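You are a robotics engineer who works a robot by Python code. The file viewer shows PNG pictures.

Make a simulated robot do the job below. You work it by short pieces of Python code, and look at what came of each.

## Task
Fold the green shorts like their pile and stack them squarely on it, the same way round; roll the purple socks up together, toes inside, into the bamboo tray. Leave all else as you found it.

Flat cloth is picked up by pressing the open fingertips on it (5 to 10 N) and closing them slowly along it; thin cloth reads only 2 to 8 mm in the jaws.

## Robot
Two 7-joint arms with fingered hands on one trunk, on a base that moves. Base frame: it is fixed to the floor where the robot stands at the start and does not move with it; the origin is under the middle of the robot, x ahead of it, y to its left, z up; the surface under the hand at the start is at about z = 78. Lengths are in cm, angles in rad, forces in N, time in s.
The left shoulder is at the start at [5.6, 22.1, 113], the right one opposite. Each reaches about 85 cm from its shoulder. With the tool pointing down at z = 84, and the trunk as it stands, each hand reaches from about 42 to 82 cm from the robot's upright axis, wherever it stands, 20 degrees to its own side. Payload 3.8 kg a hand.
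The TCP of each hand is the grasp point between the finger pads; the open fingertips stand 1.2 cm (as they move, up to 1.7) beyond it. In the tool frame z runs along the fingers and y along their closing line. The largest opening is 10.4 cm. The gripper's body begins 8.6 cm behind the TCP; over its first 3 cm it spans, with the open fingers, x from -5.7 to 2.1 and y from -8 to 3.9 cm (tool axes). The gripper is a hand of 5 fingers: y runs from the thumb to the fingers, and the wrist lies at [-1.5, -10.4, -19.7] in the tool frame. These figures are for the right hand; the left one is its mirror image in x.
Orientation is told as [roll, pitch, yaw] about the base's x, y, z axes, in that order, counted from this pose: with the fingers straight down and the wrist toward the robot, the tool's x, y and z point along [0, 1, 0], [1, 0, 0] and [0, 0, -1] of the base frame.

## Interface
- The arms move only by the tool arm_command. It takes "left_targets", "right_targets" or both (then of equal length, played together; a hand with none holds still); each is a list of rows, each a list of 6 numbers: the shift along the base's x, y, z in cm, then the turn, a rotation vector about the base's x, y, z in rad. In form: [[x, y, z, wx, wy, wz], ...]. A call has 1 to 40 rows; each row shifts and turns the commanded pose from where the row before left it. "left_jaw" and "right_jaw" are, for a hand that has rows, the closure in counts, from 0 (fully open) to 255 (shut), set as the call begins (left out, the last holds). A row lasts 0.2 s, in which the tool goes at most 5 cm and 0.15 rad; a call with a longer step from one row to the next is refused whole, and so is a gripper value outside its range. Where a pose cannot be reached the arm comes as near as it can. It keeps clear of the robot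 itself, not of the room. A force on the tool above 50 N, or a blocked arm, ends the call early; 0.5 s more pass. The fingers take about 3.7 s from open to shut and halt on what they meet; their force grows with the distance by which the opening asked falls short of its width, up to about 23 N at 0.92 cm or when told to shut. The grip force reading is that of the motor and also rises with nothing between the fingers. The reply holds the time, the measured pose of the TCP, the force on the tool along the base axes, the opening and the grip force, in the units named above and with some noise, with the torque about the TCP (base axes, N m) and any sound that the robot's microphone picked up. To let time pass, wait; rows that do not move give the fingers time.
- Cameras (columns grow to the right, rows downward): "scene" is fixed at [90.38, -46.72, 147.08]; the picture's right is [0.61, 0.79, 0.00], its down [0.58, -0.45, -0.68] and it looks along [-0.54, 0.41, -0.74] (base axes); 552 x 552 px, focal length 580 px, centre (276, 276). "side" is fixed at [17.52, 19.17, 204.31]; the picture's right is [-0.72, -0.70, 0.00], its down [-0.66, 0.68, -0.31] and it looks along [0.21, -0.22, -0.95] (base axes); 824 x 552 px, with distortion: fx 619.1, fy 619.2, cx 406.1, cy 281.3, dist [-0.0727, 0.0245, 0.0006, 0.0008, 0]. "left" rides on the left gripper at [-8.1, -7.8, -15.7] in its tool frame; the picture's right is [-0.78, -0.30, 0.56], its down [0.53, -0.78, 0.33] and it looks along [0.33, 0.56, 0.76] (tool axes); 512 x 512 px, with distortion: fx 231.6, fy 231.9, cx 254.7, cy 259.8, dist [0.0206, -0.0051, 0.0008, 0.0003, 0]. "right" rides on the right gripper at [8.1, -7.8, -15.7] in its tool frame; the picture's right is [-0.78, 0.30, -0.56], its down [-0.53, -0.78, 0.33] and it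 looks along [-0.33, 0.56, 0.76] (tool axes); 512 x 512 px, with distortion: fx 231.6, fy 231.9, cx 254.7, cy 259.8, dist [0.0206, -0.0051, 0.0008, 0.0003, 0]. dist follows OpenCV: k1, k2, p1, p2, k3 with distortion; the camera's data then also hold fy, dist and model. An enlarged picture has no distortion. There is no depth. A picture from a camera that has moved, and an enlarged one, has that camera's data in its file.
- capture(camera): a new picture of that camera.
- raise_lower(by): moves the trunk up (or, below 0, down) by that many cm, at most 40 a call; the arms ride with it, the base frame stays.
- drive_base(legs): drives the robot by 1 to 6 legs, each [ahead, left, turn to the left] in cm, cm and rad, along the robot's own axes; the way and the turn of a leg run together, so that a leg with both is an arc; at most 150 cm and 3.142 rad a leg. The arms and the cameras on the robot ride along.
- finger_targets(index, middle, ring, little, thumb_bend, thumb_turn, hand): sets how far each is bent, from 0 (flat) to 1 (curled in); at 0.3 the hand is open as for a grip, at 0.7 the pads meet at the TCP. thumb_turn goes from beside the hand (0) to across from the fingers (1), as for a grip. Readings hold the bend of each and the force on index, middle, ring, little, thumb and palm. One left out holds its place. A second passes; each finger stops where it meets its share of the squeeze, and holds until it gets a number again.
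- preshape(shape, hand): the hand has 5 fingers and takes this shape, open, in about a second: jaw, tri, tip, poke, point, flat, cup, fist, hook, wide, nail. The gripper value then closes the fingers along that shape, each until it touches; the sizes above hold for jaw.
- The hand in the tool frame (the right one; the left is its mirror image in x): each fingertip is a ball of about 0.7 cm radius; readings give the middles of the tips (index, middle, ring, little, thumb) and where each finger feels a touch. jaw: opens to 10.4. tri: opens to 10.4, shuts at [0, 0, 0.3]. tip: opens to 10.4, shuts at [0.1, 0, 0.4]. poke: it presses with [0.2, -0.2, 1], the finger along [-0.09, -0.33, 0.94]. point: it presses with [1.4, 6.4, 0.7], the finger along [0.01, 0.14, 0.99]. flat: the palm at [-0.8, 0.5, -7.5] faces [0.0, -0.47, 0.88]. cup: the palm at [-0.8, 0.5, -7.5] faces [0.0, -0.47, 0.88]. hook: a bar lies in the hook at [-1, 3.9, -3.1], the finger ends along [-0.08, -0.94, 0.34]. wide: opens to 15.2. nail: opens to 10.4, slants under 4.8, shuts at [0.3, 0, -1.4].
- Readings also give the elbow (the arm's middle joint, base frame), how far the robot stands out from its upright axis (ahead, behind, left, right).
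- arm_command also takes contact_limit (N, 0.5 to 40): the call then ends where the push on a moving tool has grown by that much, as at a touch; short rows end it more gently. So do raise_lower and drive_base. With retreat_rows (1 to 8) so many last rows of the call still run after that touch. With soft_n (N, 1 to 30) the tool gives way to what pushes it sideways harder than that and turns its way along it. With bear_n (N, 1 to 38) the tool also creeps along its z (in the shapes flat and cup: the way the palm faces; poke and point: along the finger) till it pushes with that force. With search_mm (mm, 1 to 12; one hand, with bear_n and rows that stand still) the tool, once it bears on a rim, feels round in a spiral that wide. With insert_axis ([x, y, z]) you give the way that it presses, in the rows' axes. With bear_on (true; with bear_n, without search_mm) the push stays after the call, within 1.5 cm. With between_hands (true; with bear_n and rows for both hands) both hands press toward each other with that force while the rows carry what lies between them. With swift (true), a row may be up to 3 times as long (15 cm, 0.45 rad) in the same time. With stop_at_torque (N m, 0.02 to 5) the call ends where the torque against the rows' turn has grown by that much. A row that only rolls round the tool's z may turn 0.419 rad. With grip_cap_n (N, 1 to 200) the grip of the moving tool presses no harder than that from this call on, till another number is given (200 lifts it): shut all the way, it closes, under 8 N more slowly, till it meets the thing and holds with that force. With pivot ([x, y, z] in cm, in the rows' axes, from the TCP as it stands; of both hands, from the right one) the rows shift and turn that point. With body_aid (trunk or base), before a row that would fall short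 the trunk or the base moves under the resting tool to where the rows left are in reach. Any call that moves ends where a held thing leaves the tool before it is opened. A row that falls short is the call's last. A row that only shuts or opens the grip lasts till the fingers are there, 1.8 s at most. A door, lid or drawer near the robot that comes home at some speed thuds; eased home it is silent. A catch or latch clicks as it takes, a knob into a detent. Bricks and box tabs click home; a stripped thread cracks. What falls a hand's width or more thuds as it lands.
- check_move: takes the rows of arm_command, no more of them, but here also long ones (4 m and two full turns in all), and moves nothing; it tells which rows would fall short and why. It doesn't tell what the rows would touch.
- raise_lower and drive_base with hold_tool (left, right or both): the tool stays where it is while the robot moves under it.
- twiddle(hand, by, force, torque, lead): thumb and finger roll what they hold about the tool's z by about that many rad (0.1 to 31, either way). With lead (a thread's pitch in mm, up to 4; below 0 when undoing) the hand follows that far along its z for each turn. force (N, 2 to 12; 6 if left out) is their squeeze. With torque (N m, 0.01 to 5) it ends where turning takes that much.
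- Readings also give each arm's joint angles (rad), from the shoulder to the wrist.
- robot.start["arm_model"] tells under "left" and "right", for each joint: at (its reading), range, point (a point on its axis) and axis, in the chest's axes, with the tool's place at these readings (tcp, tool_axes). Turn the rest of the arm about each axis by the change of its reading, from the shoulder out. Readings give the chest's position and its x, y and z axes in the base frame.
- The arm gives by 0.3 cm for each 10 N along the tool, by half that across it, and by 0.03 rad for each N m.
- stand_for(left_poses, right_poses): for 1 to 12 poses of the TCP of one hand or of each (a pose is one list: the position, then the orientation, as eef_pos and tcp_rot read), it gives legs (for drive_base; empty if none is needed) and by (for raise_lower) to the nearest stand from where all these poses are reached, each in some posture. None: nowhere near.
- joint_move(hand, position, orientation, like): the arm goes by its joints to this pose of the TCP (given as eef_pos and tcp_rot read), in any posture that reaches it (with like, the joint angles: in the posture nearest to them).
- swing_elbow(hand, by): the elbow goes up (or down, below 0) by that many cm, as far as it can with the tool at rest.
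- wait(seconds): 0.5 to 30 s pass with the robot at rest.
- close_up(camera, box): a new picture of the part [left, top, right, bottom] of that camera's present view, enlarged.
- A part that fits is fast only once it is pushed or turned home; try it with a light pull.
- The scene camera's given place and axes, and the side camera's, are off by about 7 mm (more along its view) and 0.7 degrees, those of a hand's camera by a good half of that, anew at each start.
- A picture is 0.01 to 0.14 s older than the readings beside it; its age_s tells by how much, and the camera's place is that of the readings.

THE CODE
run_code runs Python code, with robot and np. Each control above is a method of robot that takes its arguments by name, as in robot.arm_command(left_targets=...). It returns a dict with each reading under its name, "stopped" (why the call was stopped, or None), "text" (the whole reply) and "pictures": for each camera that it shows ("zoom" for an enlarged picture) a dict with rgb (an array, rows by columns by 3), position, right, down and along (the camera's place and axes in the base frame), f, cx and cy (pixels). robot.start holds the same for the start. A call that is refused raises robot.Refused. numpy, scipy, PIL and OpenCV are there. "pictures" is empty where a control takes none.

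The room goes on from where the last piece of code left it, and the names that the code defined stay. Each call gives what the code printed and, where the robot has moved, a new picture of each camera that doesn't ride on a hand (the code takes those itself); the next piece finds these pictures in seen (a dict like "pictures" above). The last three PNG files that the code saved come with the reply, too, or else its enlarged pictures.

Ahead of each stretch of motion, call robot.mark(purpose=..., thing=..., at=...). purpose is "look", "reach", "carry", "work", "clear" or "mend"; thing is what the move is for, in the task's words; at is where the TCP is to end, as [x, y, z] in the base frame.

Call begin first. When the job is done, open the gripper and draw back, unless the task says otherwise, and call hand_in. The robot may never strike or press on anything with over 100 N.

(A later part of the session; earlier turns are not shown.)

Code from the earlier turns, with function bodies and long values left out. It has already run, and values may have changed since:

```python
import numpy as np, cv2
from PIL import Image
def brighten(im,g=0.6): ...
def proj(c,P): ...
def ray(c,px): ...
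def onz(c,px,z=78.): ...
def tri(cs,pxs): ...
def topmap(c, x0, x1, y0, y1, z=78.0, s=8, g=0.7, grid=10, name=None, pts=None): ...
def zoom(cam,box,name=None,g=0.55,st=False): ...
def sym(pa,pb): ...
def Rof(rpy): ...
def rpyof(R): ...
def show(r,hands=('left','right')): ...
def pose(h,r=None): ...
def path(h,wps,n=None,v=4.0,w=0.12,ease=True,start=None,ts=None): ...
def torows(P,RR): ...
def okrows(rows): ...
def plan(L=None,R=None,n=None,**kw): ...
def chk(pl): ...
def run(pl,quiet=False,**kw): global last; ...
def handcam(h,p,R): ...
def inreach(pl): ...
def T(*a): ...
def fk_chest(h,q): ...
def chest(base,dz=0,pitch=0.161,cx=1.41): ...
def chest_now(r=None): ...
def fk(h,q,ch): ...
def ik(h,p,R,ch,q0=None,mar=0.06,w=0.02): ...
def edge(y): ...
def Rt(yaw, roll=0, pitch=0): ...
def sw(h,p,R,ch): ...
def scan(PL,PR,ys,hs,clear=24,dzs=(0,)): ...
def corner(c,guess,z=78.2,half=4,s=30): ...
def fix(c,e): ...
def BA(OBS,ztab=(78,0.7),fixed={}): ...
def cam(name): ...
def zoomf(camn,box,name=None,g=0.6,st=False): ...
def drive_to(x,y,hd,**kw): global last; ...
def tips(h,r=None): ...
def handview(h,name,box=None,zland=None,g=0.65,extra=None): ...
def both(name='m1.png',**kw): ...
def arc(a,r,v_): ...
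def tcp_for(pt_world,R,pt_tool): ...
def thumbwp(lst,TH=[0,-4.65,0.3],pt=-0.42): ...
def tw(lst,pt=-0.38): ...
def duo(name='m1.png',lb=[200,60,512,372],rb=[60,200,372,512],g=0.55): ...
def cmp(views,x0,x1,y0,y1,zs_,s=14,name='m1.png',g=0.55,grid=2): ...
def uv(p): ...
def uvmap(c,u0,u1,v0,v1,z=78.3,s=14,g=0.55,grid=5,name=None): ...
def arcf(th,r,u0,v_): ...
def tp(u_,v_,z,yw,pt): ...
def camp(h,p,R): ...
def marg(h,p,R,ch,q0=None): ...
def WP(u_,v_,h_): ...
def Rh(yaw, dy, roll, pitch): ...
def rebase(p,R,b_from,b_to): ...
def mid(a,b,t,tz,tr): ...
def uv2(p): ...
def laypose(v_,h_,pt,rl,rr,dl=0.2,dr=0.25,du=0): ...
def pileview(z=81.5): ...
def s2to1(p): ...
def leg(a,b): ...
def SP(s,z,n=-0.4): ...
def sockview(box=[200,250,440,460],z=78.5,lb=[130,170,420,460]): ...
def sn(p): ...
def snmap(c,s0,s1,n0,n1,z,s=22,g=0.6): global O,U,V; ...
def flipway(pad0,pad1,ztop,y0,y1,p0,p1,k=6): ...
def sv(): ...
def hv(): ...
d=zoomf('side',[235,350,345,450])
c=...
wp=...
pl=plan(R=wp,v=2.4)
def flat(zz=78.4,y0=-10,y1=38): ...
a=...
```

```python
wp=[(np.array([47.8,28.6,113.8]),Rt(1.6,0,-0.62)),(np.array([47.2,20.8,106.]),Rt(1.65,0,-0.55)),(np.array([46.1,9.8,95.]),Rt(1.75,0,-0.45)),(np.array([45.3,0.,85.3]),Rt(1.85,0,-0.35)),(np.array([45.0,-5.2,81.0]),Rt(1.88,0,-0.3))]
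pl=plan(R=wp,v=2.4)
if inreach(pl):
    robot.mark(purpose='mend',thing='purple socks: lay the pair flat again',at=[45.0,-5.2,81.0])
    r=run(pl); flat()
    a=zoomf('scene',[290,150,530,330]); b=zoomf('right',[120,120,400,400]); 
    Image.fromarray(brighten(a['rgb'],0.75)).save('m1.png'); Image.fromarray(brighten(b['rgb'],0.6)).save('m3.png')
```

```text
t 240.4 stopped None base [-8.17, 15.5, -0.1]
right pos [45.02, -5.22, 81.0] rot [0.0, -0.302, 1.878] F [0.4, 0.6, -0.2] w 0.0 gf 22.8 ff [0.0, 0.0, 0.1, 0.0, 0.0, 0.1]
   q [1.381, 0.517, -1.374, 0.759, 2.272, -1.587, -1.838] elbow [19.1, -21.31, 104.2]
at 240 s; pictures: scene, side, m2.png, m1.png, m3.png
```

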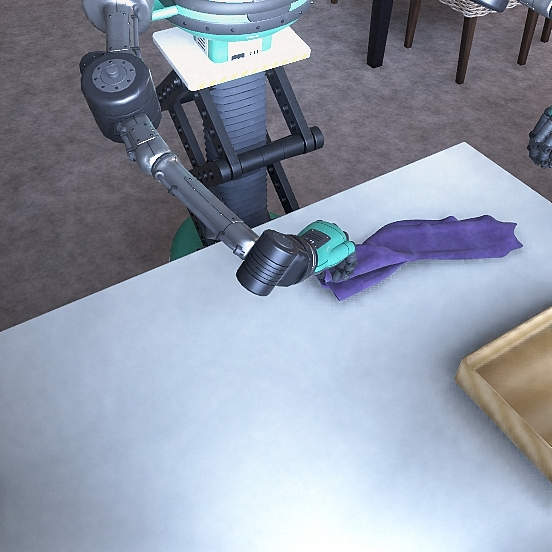

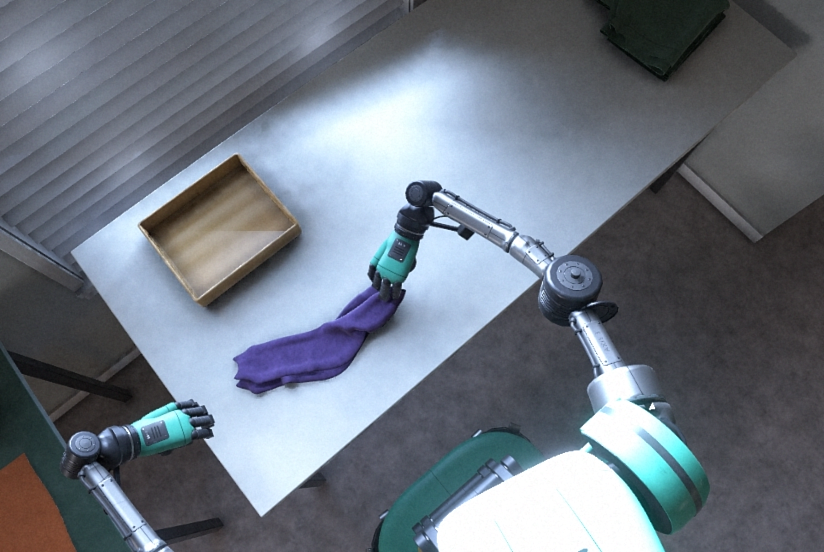

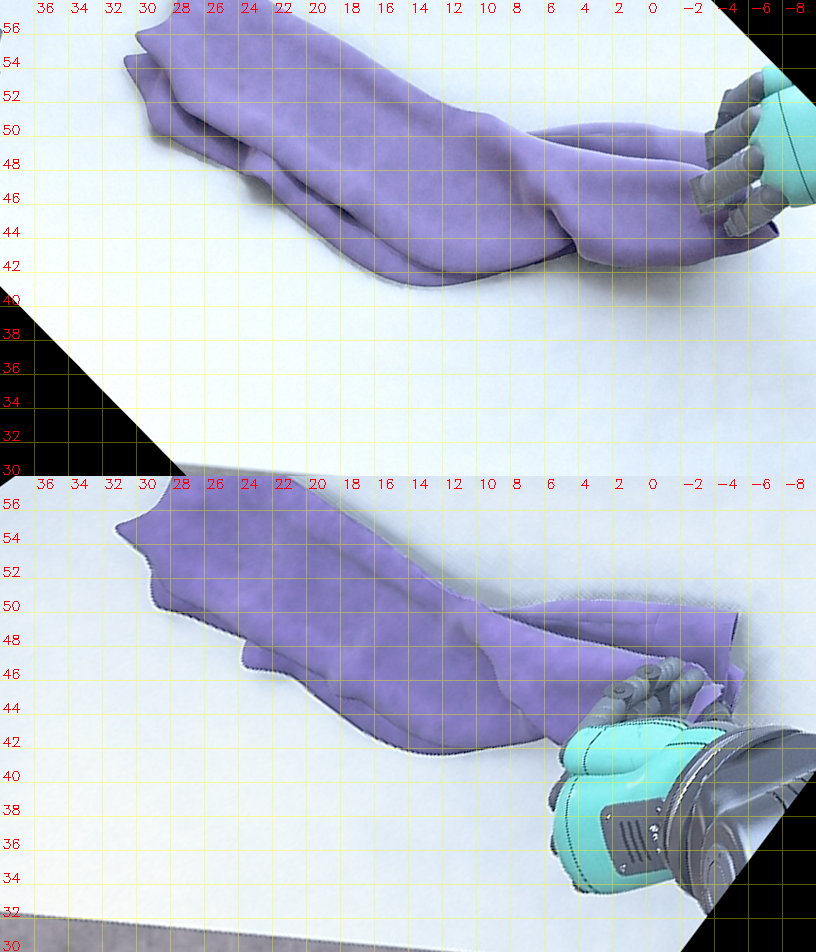

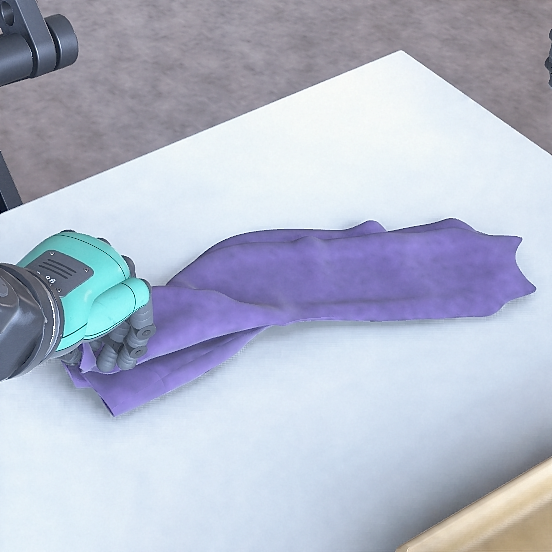

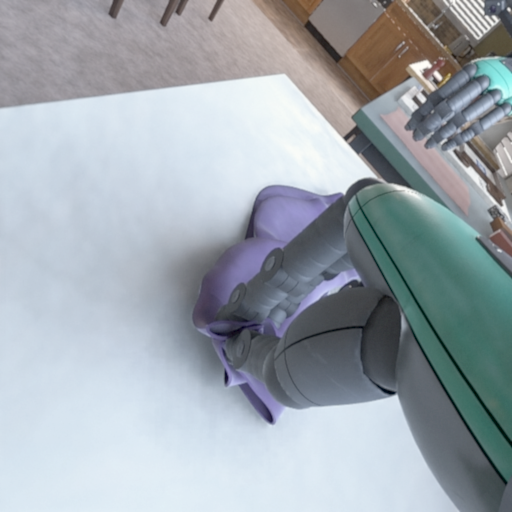

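```python
PS=[((57,28.5,79.2),-2.15,-0.3),((52,20,82),-2.15,1.05),((54.5,24.5,79.5),-2.15,-0.6),((49,16,82.3),-2.1,1.05),((51,19,79.6),-2.1,-0.6),((46.5,10,83),-1.75,1.05),((47.5,13,79.6),-1.8,-0.6),((46,2,84),-1.6,1.05),((46,6,79.6),-1.6,-0.6),((46,-3,84),-1.6,0.8)]
qa=np.array([1.077,0.539,-0.965,0.852,2.21,-1.709,-1.833]); qb=np.array([1.504,-0.056,-1.581,0.922,1.253,-1.812,-0.337])
res=[]
for bx in (-8.17,-3,1,4):
  for by in (15.5,10,5,0):
    for hd in (-0.1,-0.35):
        ch=chest((bx,by,hd)); es=[]; sws=[]
        for p,yw,pt in PS:
            e,s_,q=marg('left',p,Rt(yw,0,pt),ch,qa if pt<0 else qb); es.append(e); sws.append(s_)
        res.append((max(es),bx,by,hd,np.round(es,1),np.round(max(sws),1)))
for r_ in sorted(res,key=lambda t:(round(t[0],1),t[5]))[:14]: print(r_)
print([r_ for r_ in res if r_[1]==-8.17 and r_[2]==15.5])
```

```text
(np.float64(0.0005723505973511501), 4, 15.5, -0.35, array([0., 0., 0., 0., 0., 0., 0., 0., 0., 0.]), np.float64(55.3))
(np.float64(0.00012025744009893186), 4, 10, -0.35, array([0., 0., 0., 0., 0., 0., 0., 0., 0., 0.]), np.float64(56.2))
(np.float64(0.00029348194131622153), 4, 5, -0.35, array([0., 0., 0., 0., 0., 0., 0., 0., 0., 0.]), np.float64(57.4))
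(np.float64(0.0008559582474056173), 1, 15.5, -0.35, array([0., 0., 0., 0., 0., 0., 0., 0., 0., 0.]), np.float64(58.1))
(np.float64(0.00042816918232102134), 1, 10, -0.35, array([0., 0., 0., 0., 0., 0., 0., 0., 0., 0.]), np.float64(58.9))
(np.float64(0.0002146775825748665), 4, 0, -0.35, array([0., 0., 0., 0., 0., 0., 0., 0., 0., 0.]), np.float64(59.0))
(np.float64(0.0008769443751039553), 1, 5, -0.35, array([0., 0., 0., 0., 0., 0., 0., 0., 0., 0.]), np.float64(60.0))
(np.float64(0.00013974687964693074), 4, 10, -0.1, array([0., 0., 0., 0., 0., 0., 0., 0., 0., 0.]), np.float64(60.3))
(np.float64(0.000824869867051597), 4, 5, -0.1, array([0., 0., 0., 0., 0., 0., 0., 0., 0., 0.]), np.float64(61.2))
(np.float64(0.00034610968661023757), -3, 15.5, -0.35, array([0., 0., 0., 0., 0., 0., 0., 0., 0., 0.]), np.float64(61.7))
(np.float64(0.49778932949555066), -3, 10, -0.35, array([0. , 0. , 0.5, 0. , 0. , 0. , 0. , 0. , 0. , 0. ]), np.float64(62.5))
(np.float64(0.7136578109545187), 1, 10, -0.1, array([0. , 0. , 0.7, 0. , 0. , 0. , 0. , 0. , 0. , 0. ]), np.float64(63.1))
(np.float64(0.91677916444316), 1, 0, -0.35, array([0. , 0. , 0.9, 0. , 0. , 0. , 0. , 0. , 0. , 0. ]), np.float64(61.5))
(np.float64(1.1662802654483575), 4, 0, -0.1, array([0. , 0. , 1.2, 0. , 0. , 0. , 0. , 0. , 0. , 0. ]), np.float64(62.5))
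[(np.float64(6.213116747514028), -8.17, 15.5, -0.1, array([5.4, 0. , 6.2, 0. , 3.4, 0.4, 0. , 5.1, 0. , 4.9]), np.float64(71.1)), (np.float64(3.0975151909749963), -8.17, 15.5, -0.35, array([2.2, 0. , 3.1, 0. , 0.1, 0. , 0. , 0.2, 0. , 0.1]), np.float64(66.5))]
at 240 s; pictures: none, as the robot has not moved
```

```python
S=cam('side'); Lf=cam('left'); Sc=cam('scene')
a=topmap(S,-30,70,-40,65,z=0,s=6,grid=10,g=0.45); b=topmap(S,-30,70,-40,65,z=22,s=6,grid=10,g=0.45)
Image.fromarray(np.hstack([a,b])).save('m1.png')
a=topmap(Lf,-30,70,-40,65,z=0,s=6,grid=10,g=0.6); b=topmap(Lf,-30,70,-40,65,z=22,s=6,grid=10,g=0.6)
Image.fromarray(np.hstack([a,b])).save('m2.png')
Image.fromarray(brighten(Lf['rgb'],0.6)).save('m3.png')
```

```text
at 240 s; pictures: m1.png, m2.png, m3.png
```

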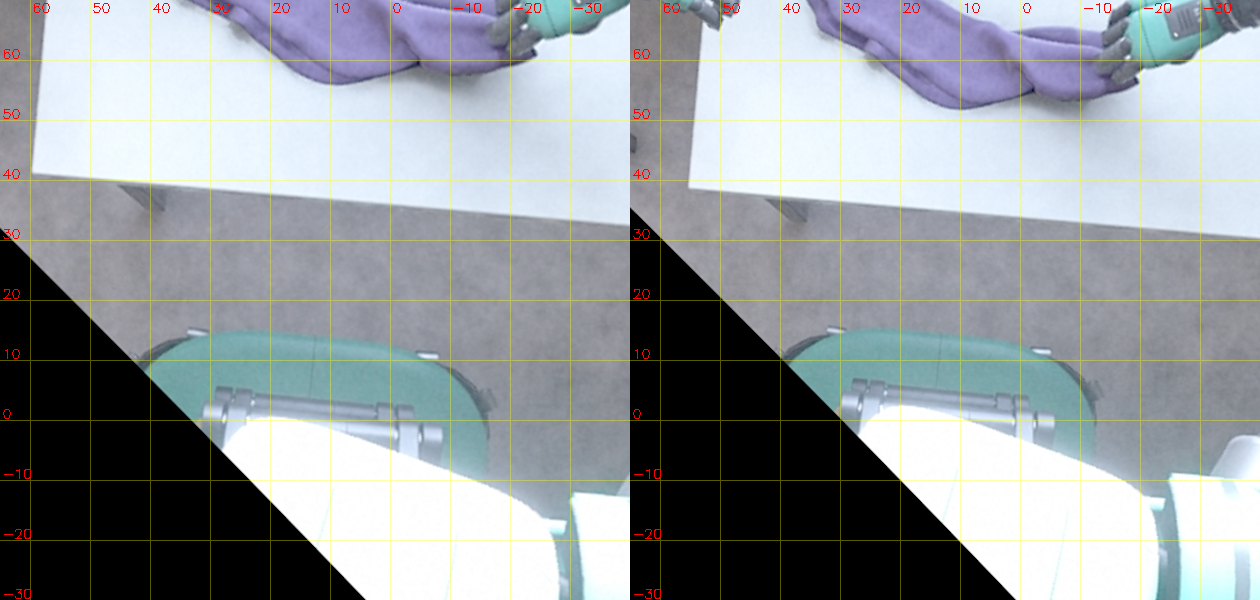

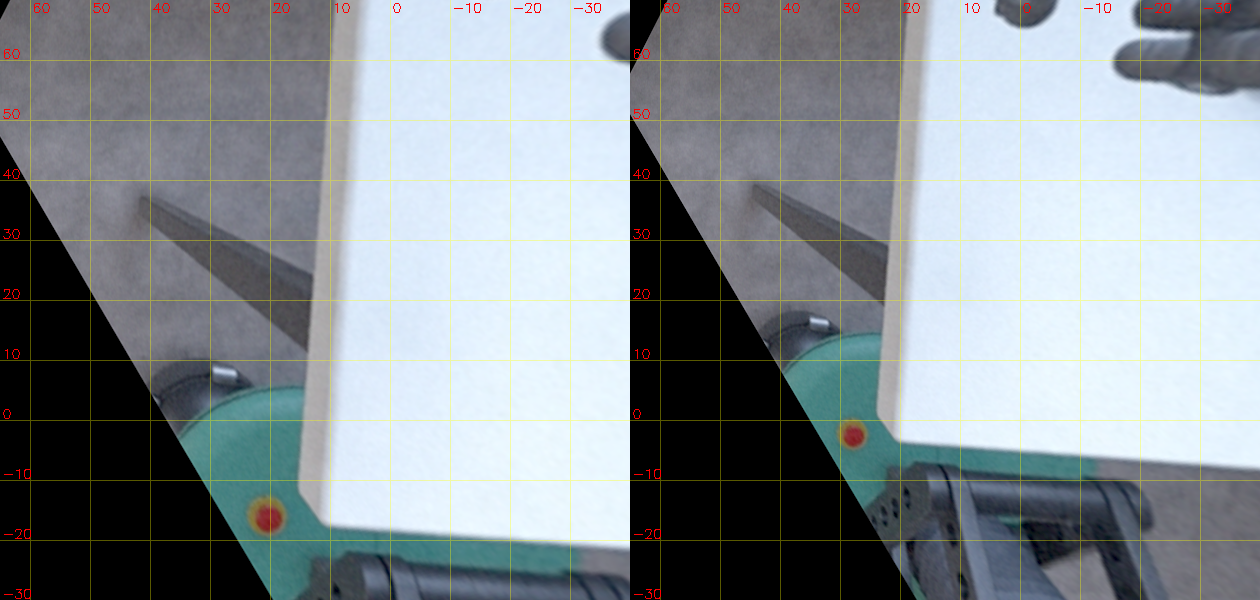

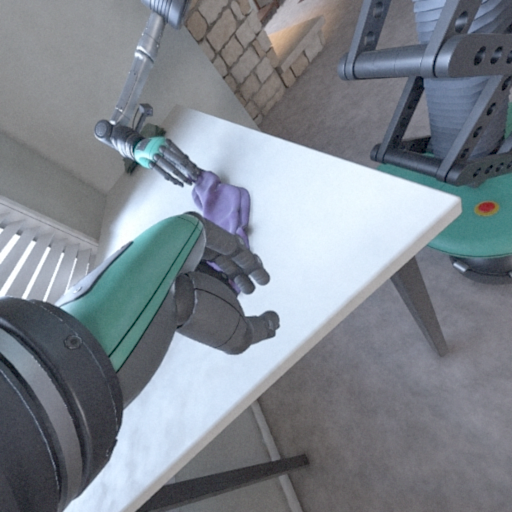

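```python
p,R_=pose('right')
robot.mark(purpose='clear',thing='purple socks',at=[46.5,-10,89.])
pl=plan(R=[(p+[0,0,-0.5],R_)],n=3,ease=False); pl['right_targets']+=[[0.]*6]*2
r=run(pl,right_jaw=175,quiet=True); print(r['stopped'],r['right_grip_width'])
pl=plan(R=[(p+[0,-0.8,3.0],R_),(np.array([46.5,-10,89.]),Rt(1.5,0,-0.3))],v=3)
if inreach(pl):
    r=run(pl)
    flat(y0=-10,y1=38)
    a=zoomf('scene',[290,150,530,330]); Image.fromarray(brighten(a['rgb'],0.75)).save('m1.png')
    b=zoomf('right',[40,40,340,340]); Image.fromarray(brighten(b['rgb'],0.6)).save('m3.png')
```

```text
None 3.49
t 243.4 stopped None base [-8.17, 15.5, -0.1]
right pos [46.5, -9.99, 89.0] rot [0.002, -0.3, 1.503] F [0.3, 0.7, -0.6] w 3.5 gf 0.0 ff [0.0, 0.0, 0.0, 0.0, 0.0, 0.0]
   q [1.464, 0.831, -1.365, 1.114, 2.353, -1.335, -1.489] elbow [14.19, -28.62, 107.71]
at 243 s; pictures: scene, side, m2.png, m1.png, m3.png
```

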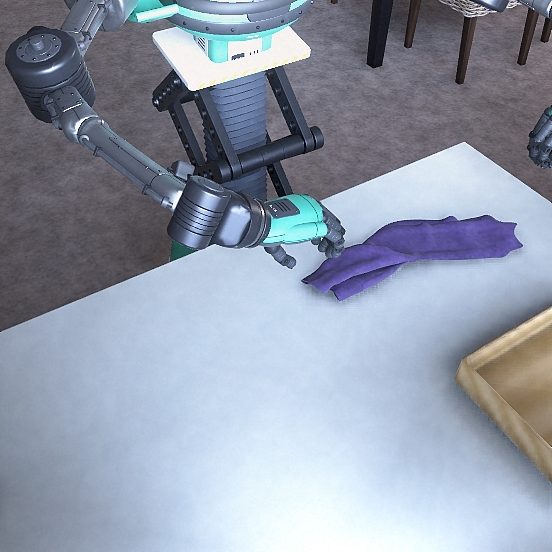

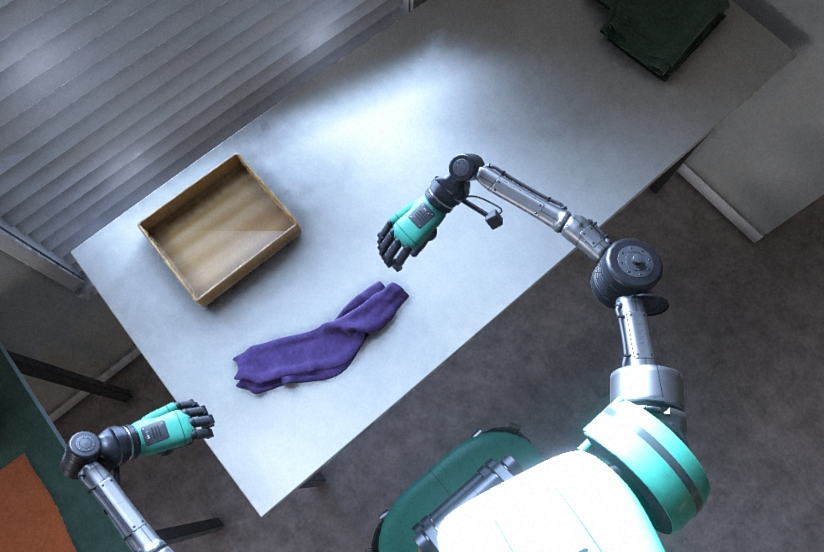

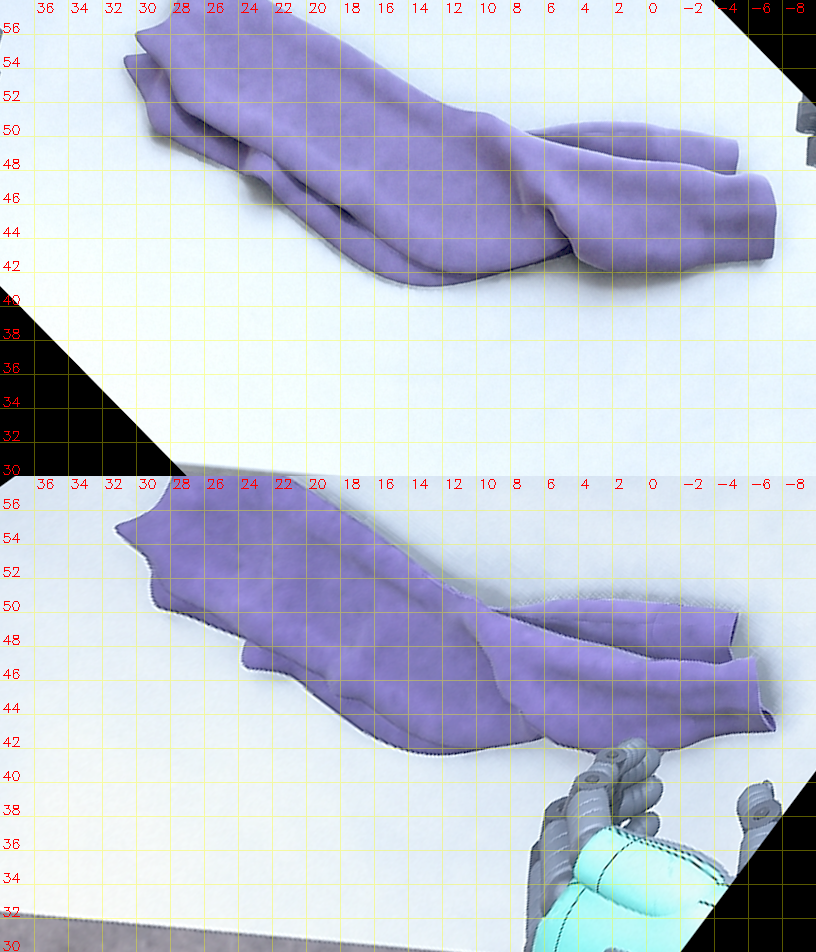

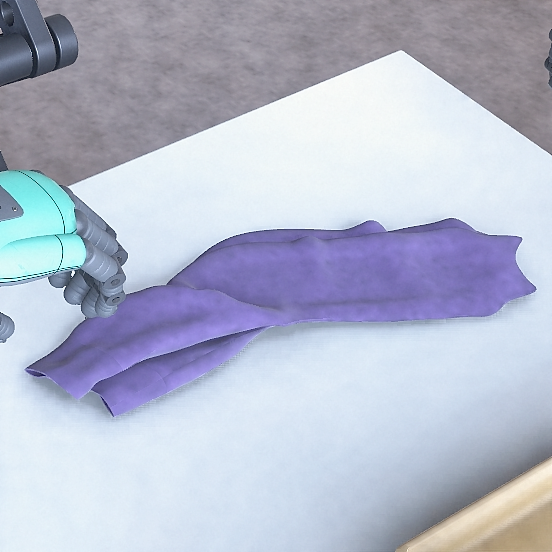

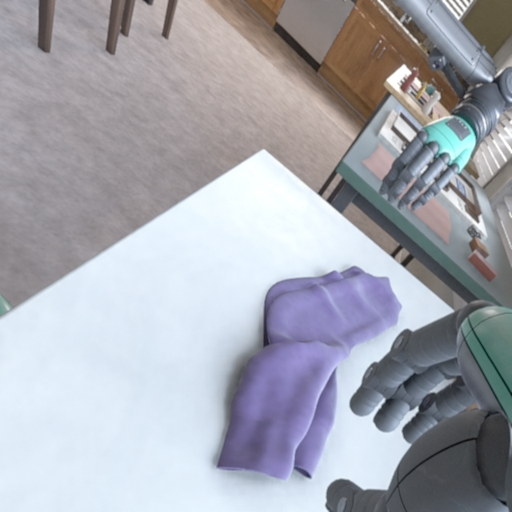

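```python
robot.mark(purpose='reach',thing='purple socks, both toes',at=[57,28.5,79.2])
r=drive_to(2.5,11,-0.33,hold_tool='left')
print(r['stands out'],r['chest position'])
d=zoomf('side',[215,325,305,415]); zc=zoomf('scene',[450,190,540,280]); Lf=cam('left'); u=proj(Lf,np.array([56,27,78.2])); print(u); 
Image.fromarray(np.hstack([topmap(d,46,64,18,36,z=78.4,s=32,grid=2,g=0.5),topmap(zc,46,64,18,36,z=78.4,s=32,grid=2)])).save('m2.png')
Image.fromarray(np.hstack([cv2.resize(brighten(d['rgb'],0.5),(552,552)),brighten(zc['rgb'],0.7)])).save('m1.png')
ZD,ZA=d,zc; print(d['rgb'].shape)
```

```text
t 246.5 stopped None base [2.49, 10.82, -0.333]
left pos [50.92, 41.77, 86.08] rot [0.007, -0.15, -1.932] F [-0.2, -0.8, -0.2] w 2.28 gf 0.1 ff [0.0, 0.0, 0.0, 0.0, 0.0, 0.0]
   q [0.698, 1.677, -0.88, 1.536, 2.475, -1.436, -1.92] elbow [25.9, 57.3, 114.6]
right pos [50.07, -26.64, 89.08] rot [0.001, -0.3, 1.271] F [0.1, 0.4, -0.1] w 3.5 gf 0.1 ff [0.0, 0.0, 0.1, 0.0, 0.0, 0.1]
   q [1.466, 0.829, -1.365, 1.11, 2.353, -1.337, -1.489] elbow [14.41, -37.19, 107.7]
[64.0, 38.0, 64.0, 48.0] [4.23, 10.43, 113.5]
[220.32467183 282.63909676]
(549, 824, 3)
at 246 s; pictures: scene, side, m2.png, m1.png
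```

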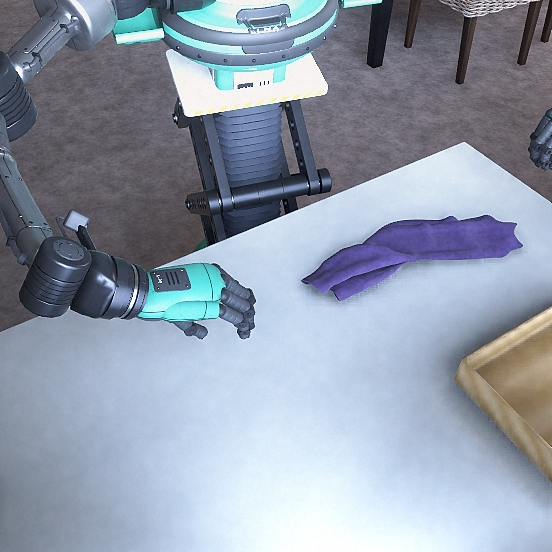

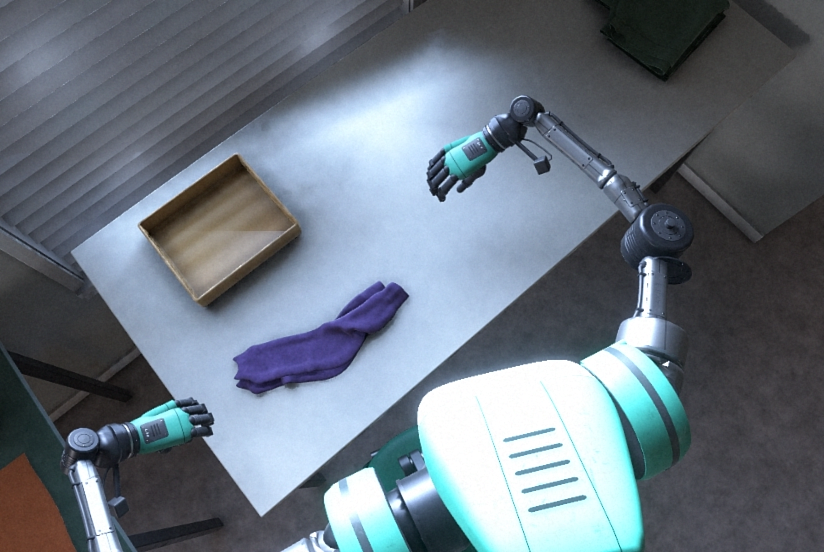

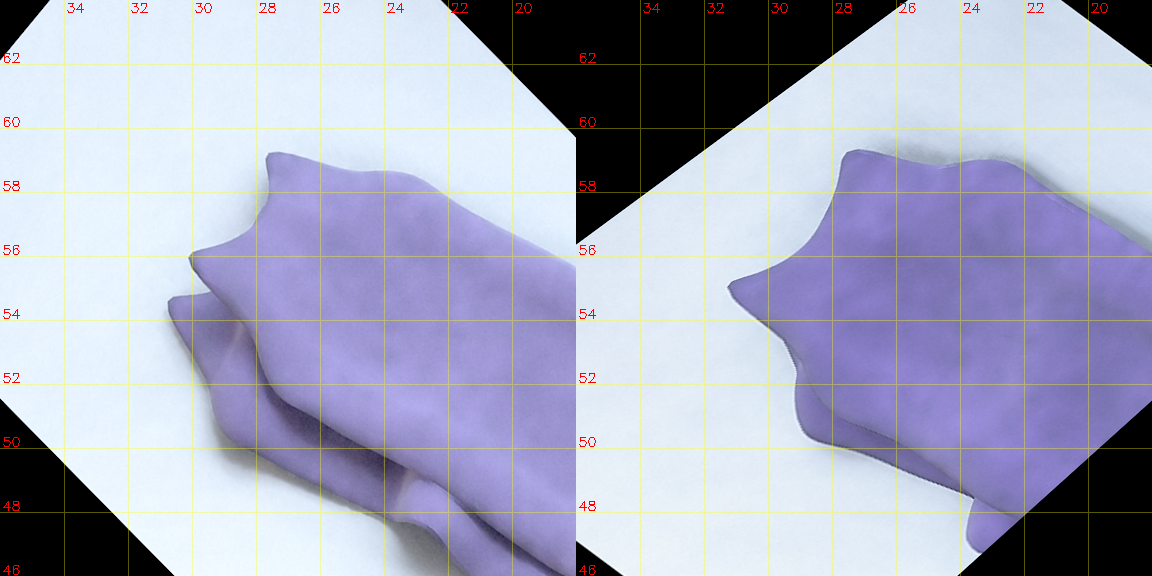

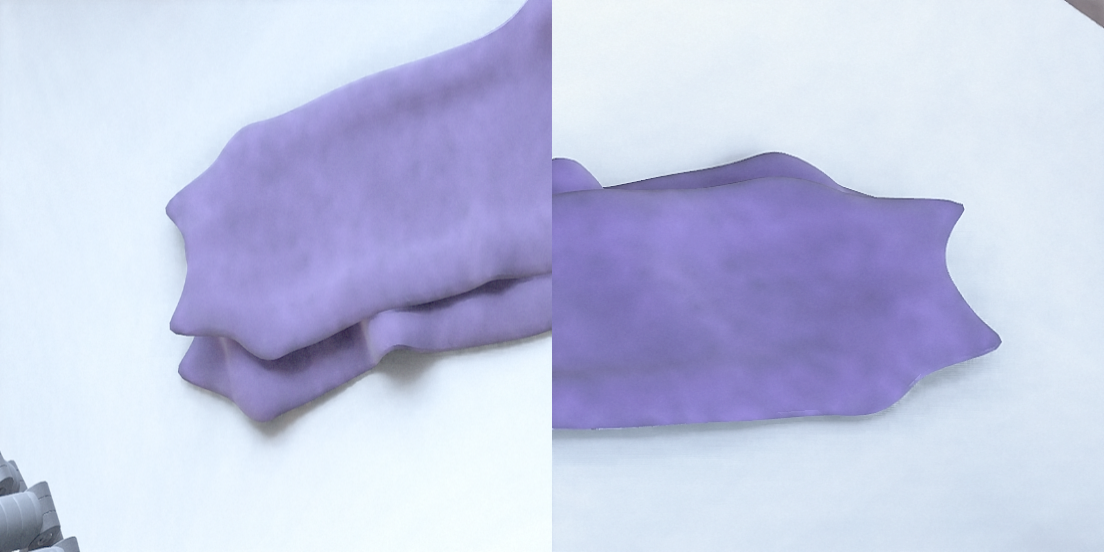

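```python
T0=np.array([56.7,28.4,77.6]); FT=-2.13; F=np.array([np.cos(FT),np.sin(FT),0]); N=np.array([-np.sin(FT),np.cos(FT),0])
R1=Rt(FT,0,-0.12); p1=SP(0.6,82.0,-0.2)
pl=plan(L=[(p1,R1)],v=3.5)
if inreach(pl):
    robot.mark(purpose='reach',thing='purple socks, both toes',at=[float(x) for x in SP(1.0,79.1,-0.2)])
    r=run(pl)
    print([sn(t) for t in tips('left')])
    Lf=cam('left'); u=proj(Lf,SP(1.5,78.3,0)); c=zoomf('left',[u[0]-60,u[1]-60,u[0]+60,u[1]+60])
    im=np.ascontiguousarray(brighten(c['rgb'],0.55))
    for t in tips('left'):
        q=proj(c,np.array([t[0],t[1],78.0])); cv2.circle(im,(int(q[0]),int(q[1])),5,(255,0,0),1)
    Image.fromarray(cv2.resize(im,(768,768))).save('m1.png')
    Image.fromarray(snmap(c,-5,8,-7,7,78.2,s=45,g=0.55)).save('m2.png')
```

```text
t 248.3 stopped None base [2.49, 10.81, -0.333]
left pos [56.25, 27.98, 82.0] rot [-0.002, -0.119, -2.131] F [-0.5, -0.8, -0.6] w 2.28 gf 0.0 ff [0.0, 0.1, 0.0, 0.0, 0.0, 0.0]
   q [0.906, 1.14, -0.819, 1.401, 2.028, -1.569, -1.681] elbow [34.1, 50.6, 103.8]
[array([ 2.4, -0.8, 81.8]), array([ 2.4,  0.9, 81.8]), array([ 2.5,  2.7, 82.3]), array([ 2.5,  4.1, 83.4]), array([-1.3, -0.2, 81.4])]
at 248 s; pictures: scene, side, m1.png, m2.png
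```

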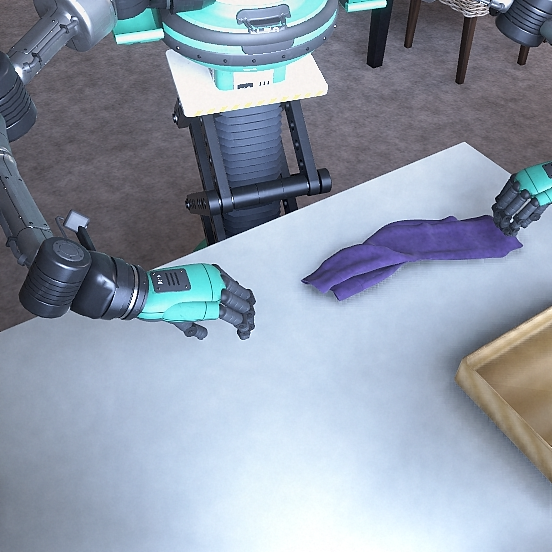

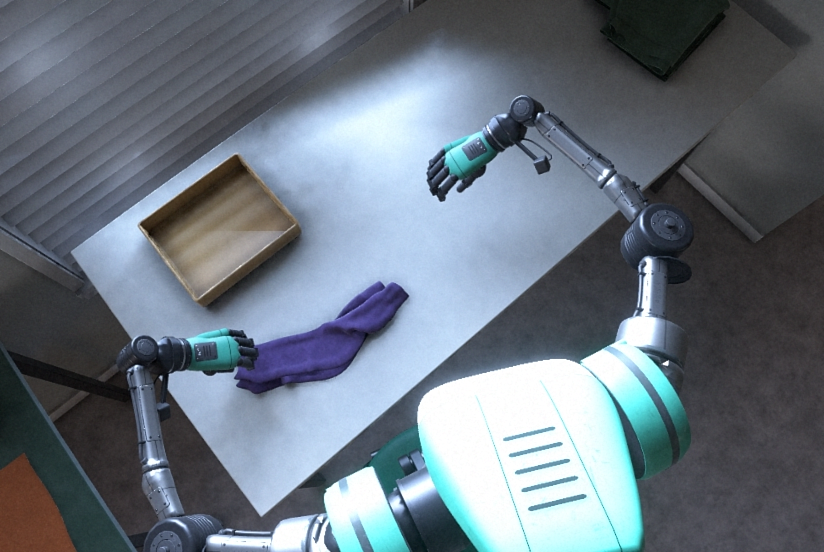

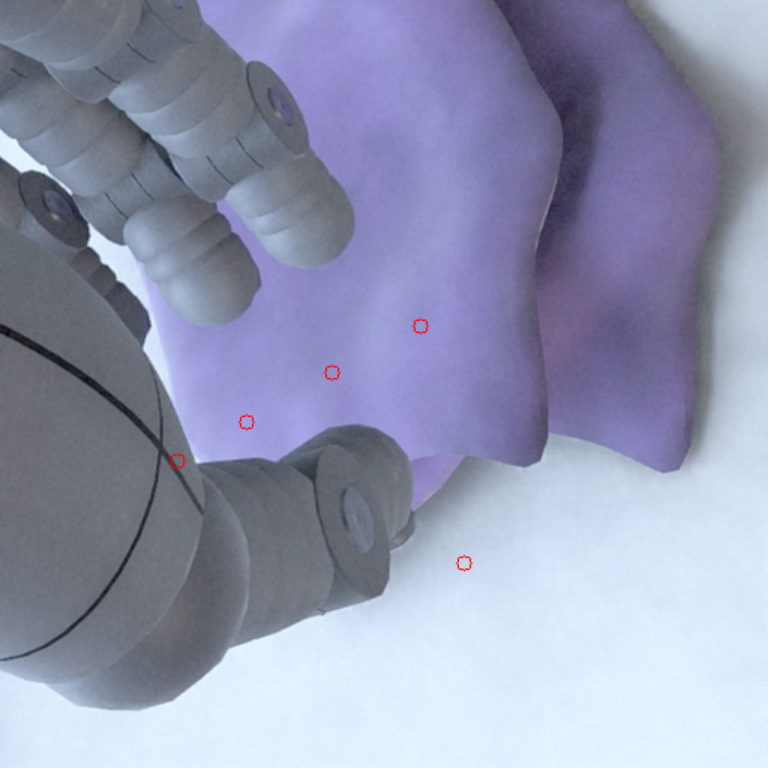

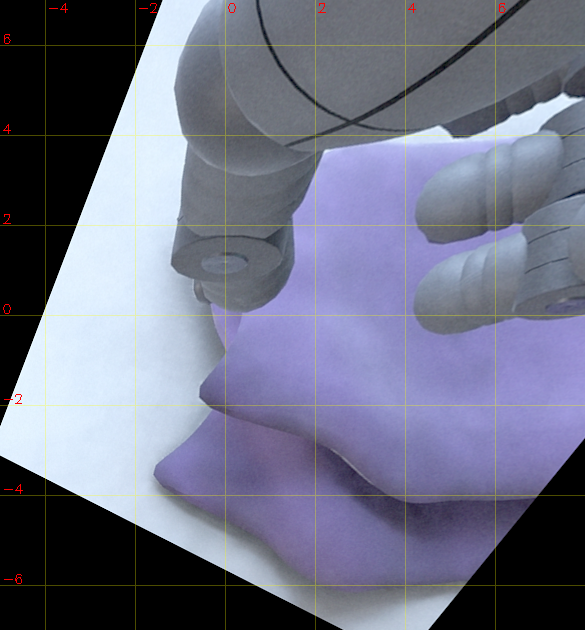

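```python
R1=Rt(FT,0,-0.1)
pl=plan(L=[(SP(0.75,79.7,-0.5),R1)],n=4)
r=run(pl,quiet=True)
r=robot.arm_command(left_targets=[[0.]*6]*5,bear_n=6); last=r; show(r,['left']); print([sn(t) for t in tips('left')])
r=robot.arm_command(left_targets=[[0.]*6]*7,bear_n=6,left_jaw=255); last=r; show(r,['left'])
print([sn(t) for t in tips('left')])
def sv2(ctr,h=45,hs=42):
    ctr=np.array(ctr,float)
    Sc=cam('scene'); u=proj(Sc,ctr); u=np.clip(u,hs,552-hs); a=zoomf('scene',[u[0]-hs,u[1]-hs,u[0]+hs,u[1]+hs])
    Rf=cam('right'); u=proj(Rf,ctr); u=np.clip(u,h,512-h); b=zoomf('right',[u[0]-h,u[1]-h,u[0]+h,u[1]+h])
    Lf=cam('left'); u=proj(Lf,ctr); u=np.clip(u,100,412); c=zoomf('left',[u[0]-100,u[1]-100,u[0]+100,u[1]+100])
    S=cam('side'); u=proj(S,ctr); d=zoomf('side',[u[0]-69,u[1]-46,u[0]+69,u[1]+46])
    Image.fromarray(np.hstack([brighten(a['rgb'],0.7),cv2.resize(brighten(b['rgb'],0.6),(552,552))])).save('m1.png')
    tm=topmap(d,ctr[0]-10,ctr[0]+10,ctr[1]-10,ctr[1]+10,z=ctr[2],s=27.6,grid=2,g=0.5)
    Image.fromarray(np.hstack([cv2.resize(brighten(c['rgb'],0.55),(552,552)),cv2.resize(tm,(552,552))])).save('m2.png')
    return a,b,c,d
ZA,ZB,ZC,ZD=sv2(SP(2,79,0))
```

```text
t 250.8 stopped None base [2.49, 10.82, -0.333]
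left pos [55.86, 27.94, 79.24] rot [0.002, -0.1, -2.131] F [-0.6, 0.7, 7.8] w 2.29 gf 0.0 ff [0.1, 0.0, 0.1, 0.1, 6.4, 0.0]
   q [0.862, 1.124, -0.831, 1.395, 1.995, -1.52, -1.712] elbow [33.8, 50.4, 102.99]
[array([ 2.6, -1.1, 79. ]), array([ 2.7,  0.6, 79.1]), array([ 2.7,  2.4, 79.5]), array([ 2.8,  3.8, 80.6]), array([-1.1, -0.5, 78.7])]
t 253.7 stopped None base [2.49, 10.82, -0.333]
left pos [55.81, 27.89, 79.31] rot [0.002, -0.103, -2.131] F [-0.3, -0.9, 6.0] w 0.0 gf 22.9 ff [0.1, 0.0, 0.0, 0.1, 0.0, 0.0]
   q [0.86, 1.126, -0.829, 1.398, 2.0, -1.52, -1.712] elbow [33.8, 50.48, 103.02]
[array([ 1.7, -1.3, 78.8]), array([ 1.6,  0.5, 79. ]), array([ 0.9,  2.3, 79.3]), array([ 1.1,  3.9, 80.6]), array([ 0.5, -0.5, 78.9])]
at 254 s; pictures: scene, side, m1.png, m2.png
```

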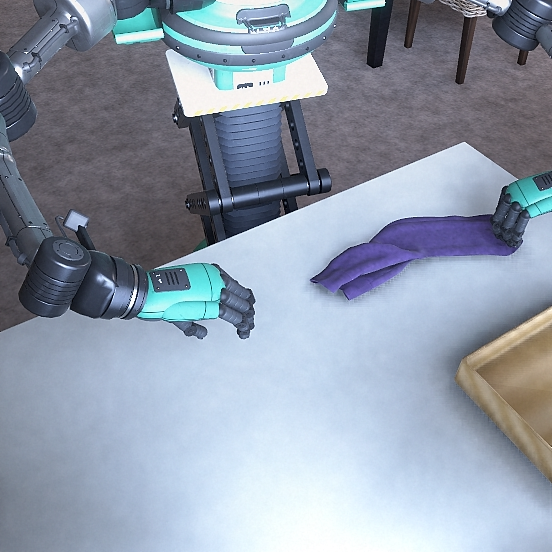

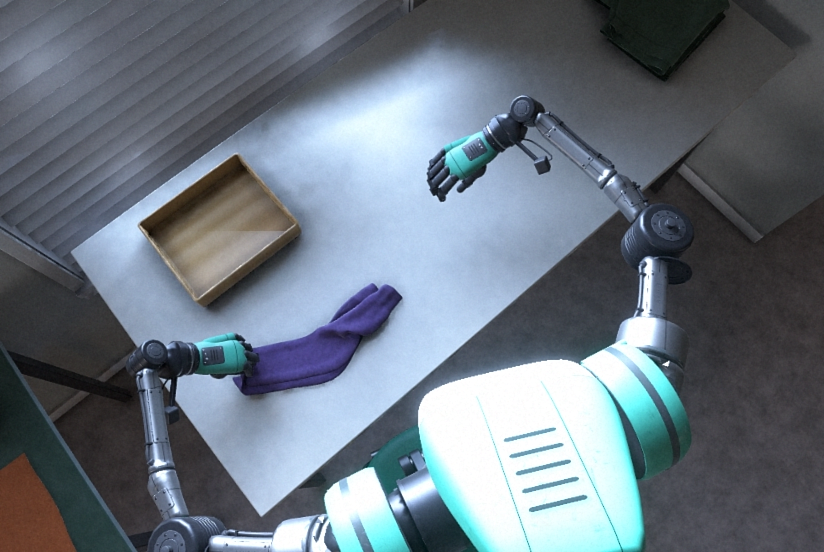

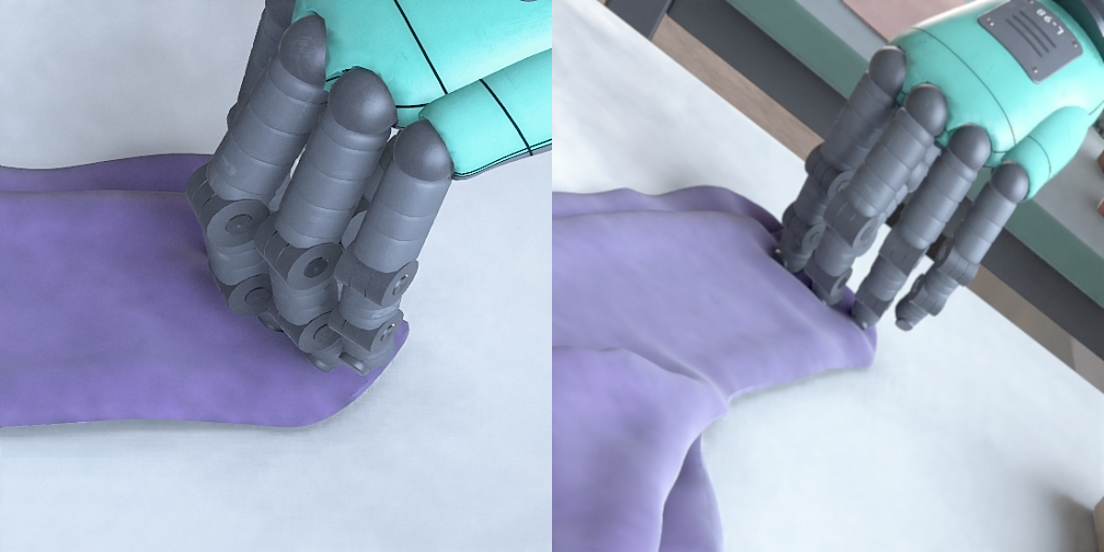

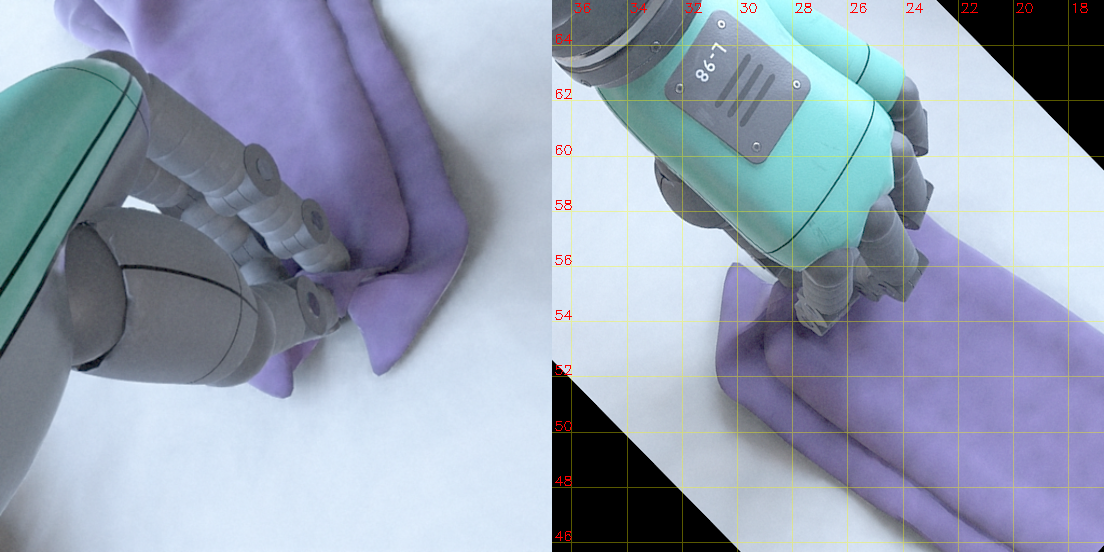

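```python
def padway(L,yaw=None,n=-0.5):
    out=[]
    for it in L:
        s_,z_,pt=it[:3]; yw=it[3] if len(it)>3 else FT; nn=it[4] if len(it)>4 else n
        R_=Rt(yw,0,pt); out.append((tcp_for(SP(s_,z_,nn),R_,[0,0,0.35]),R_))
    return out
W=padway([(2.0,81.2,0.12),(4.6,82.4,0.42)])
robot.mark(purpose='work',thing='purple socks, rolling from the toes',at=[float(x) for x in SP(7.8,81.1,-0.5)])
pl=plan(L=W,v=1.6,w=0.09)
if inreach(pl):
    r=run(pl); print([sn(t) for t in tips('left')])
    ZA,ZB,ZC,ZD=sv2(SP(4.5,80,0))
```

```text
t 255.7 stopped None base [2.49, 10.82, -0.333]
left pos [53.81, 24.7, 82.44] rot [0.007, 0.422, -2.124] F [0.7, 0.2, 0.2] w 0.0 gf 23.1 ff [0.1, 0.1, 0.0, 0.0, 0.0, 0.1]
   q [0.983, 1.147, -0.923, 1.873, 1.487, -1.51, -1.173] elbow [34.5, 50.4, 104.5]
[array([ 5.1, -1.3, 81.6]), array([ 5. ,  0.6, 81.9]), array([ 4.7,  2.3, 82.4]), array([ 5.4,  3.8, 83.5]), array([ 4.1, -0.5, 82.3])]
at 256 s; pictures: scene, side, m1.png, m2.png
```

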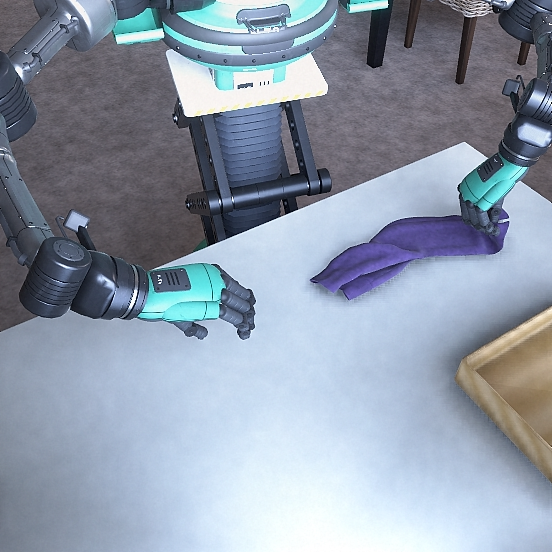

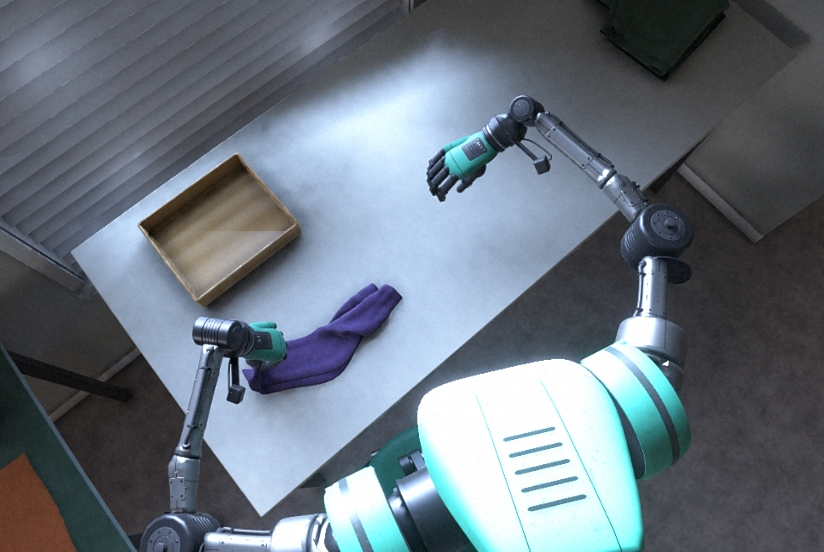

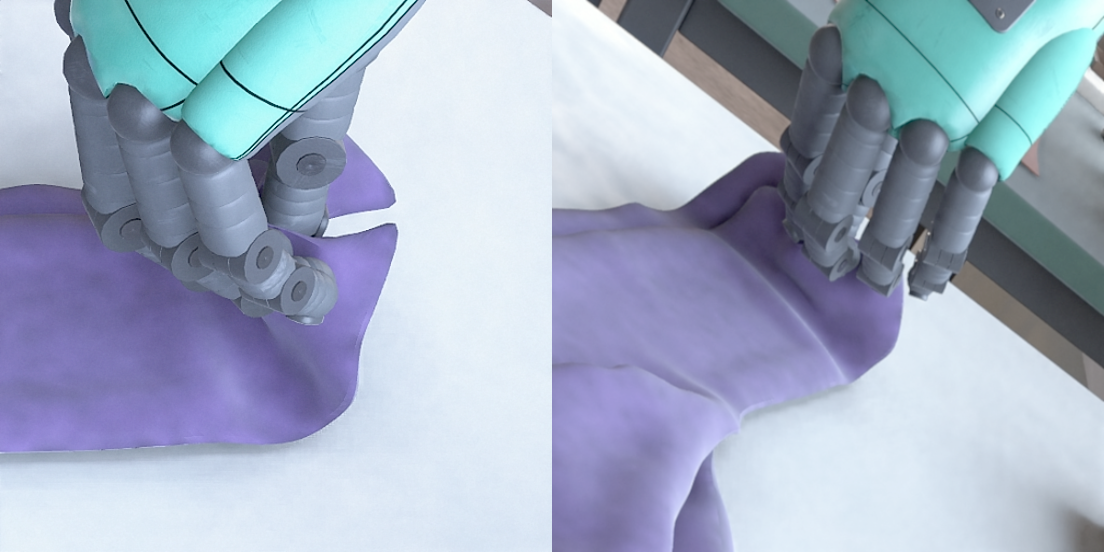

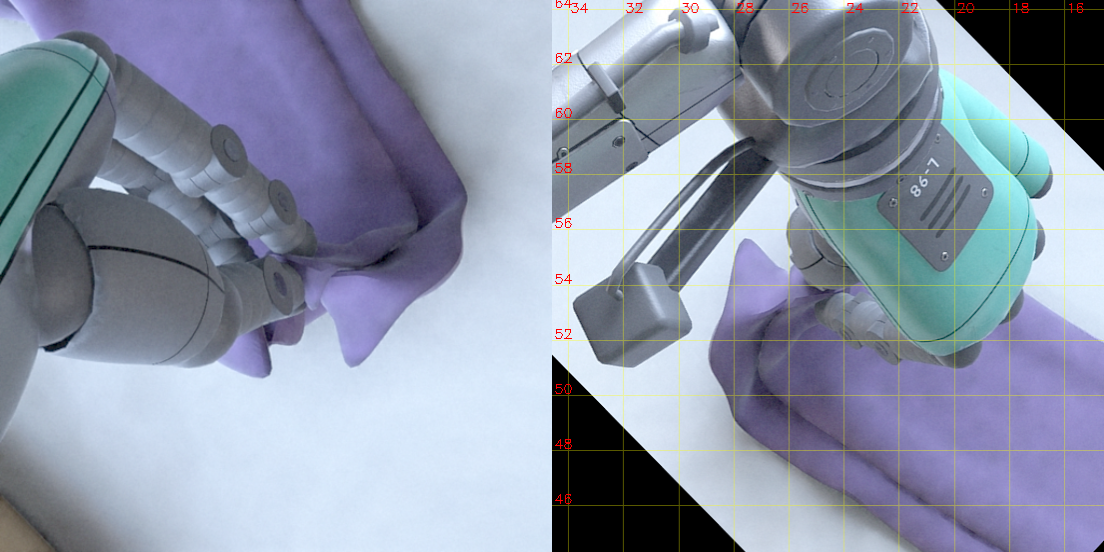

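```python
W=padway([(6.6,82.1,0.75),(7.9,81.4,1.05)])
pl=plan(L=W,v=1.6,w=0.1)
if inreach(pl):
    r=run(pl); print([sn(t) for t in tips('left')])
    ZA,ZB,ZC,ZD=sv2(SP(6,80,0))
```

```text
t 258.1 stopped None base [2.49, 10.82, -0.333]
left pos [51.89, 21.64, 81.51] rot [-0.009, 1.052, -2.131] F [2.1, 1.1, 1.9] w 0.0 gf 22.4 ff [0.0, 0.0, 0.1, 0.0, 0.0, 0.0]
   q [1.103, 0.827, -1.234, 1.976, 0.859, -1.899, -0.771] elbow [38.81, 42.6, 100.81]
[array([ 8.1, -1.4, 80.7]), array([ 8.2,  0.5, 80.8]), array([ 8.3,  2.3, 81.5]), array([ 9.5,  3.9, 81.9]), array([ 7.8, -0.5, 81.8])]
at 258 s; pictures: scene, side, m1.png, m2.png
```

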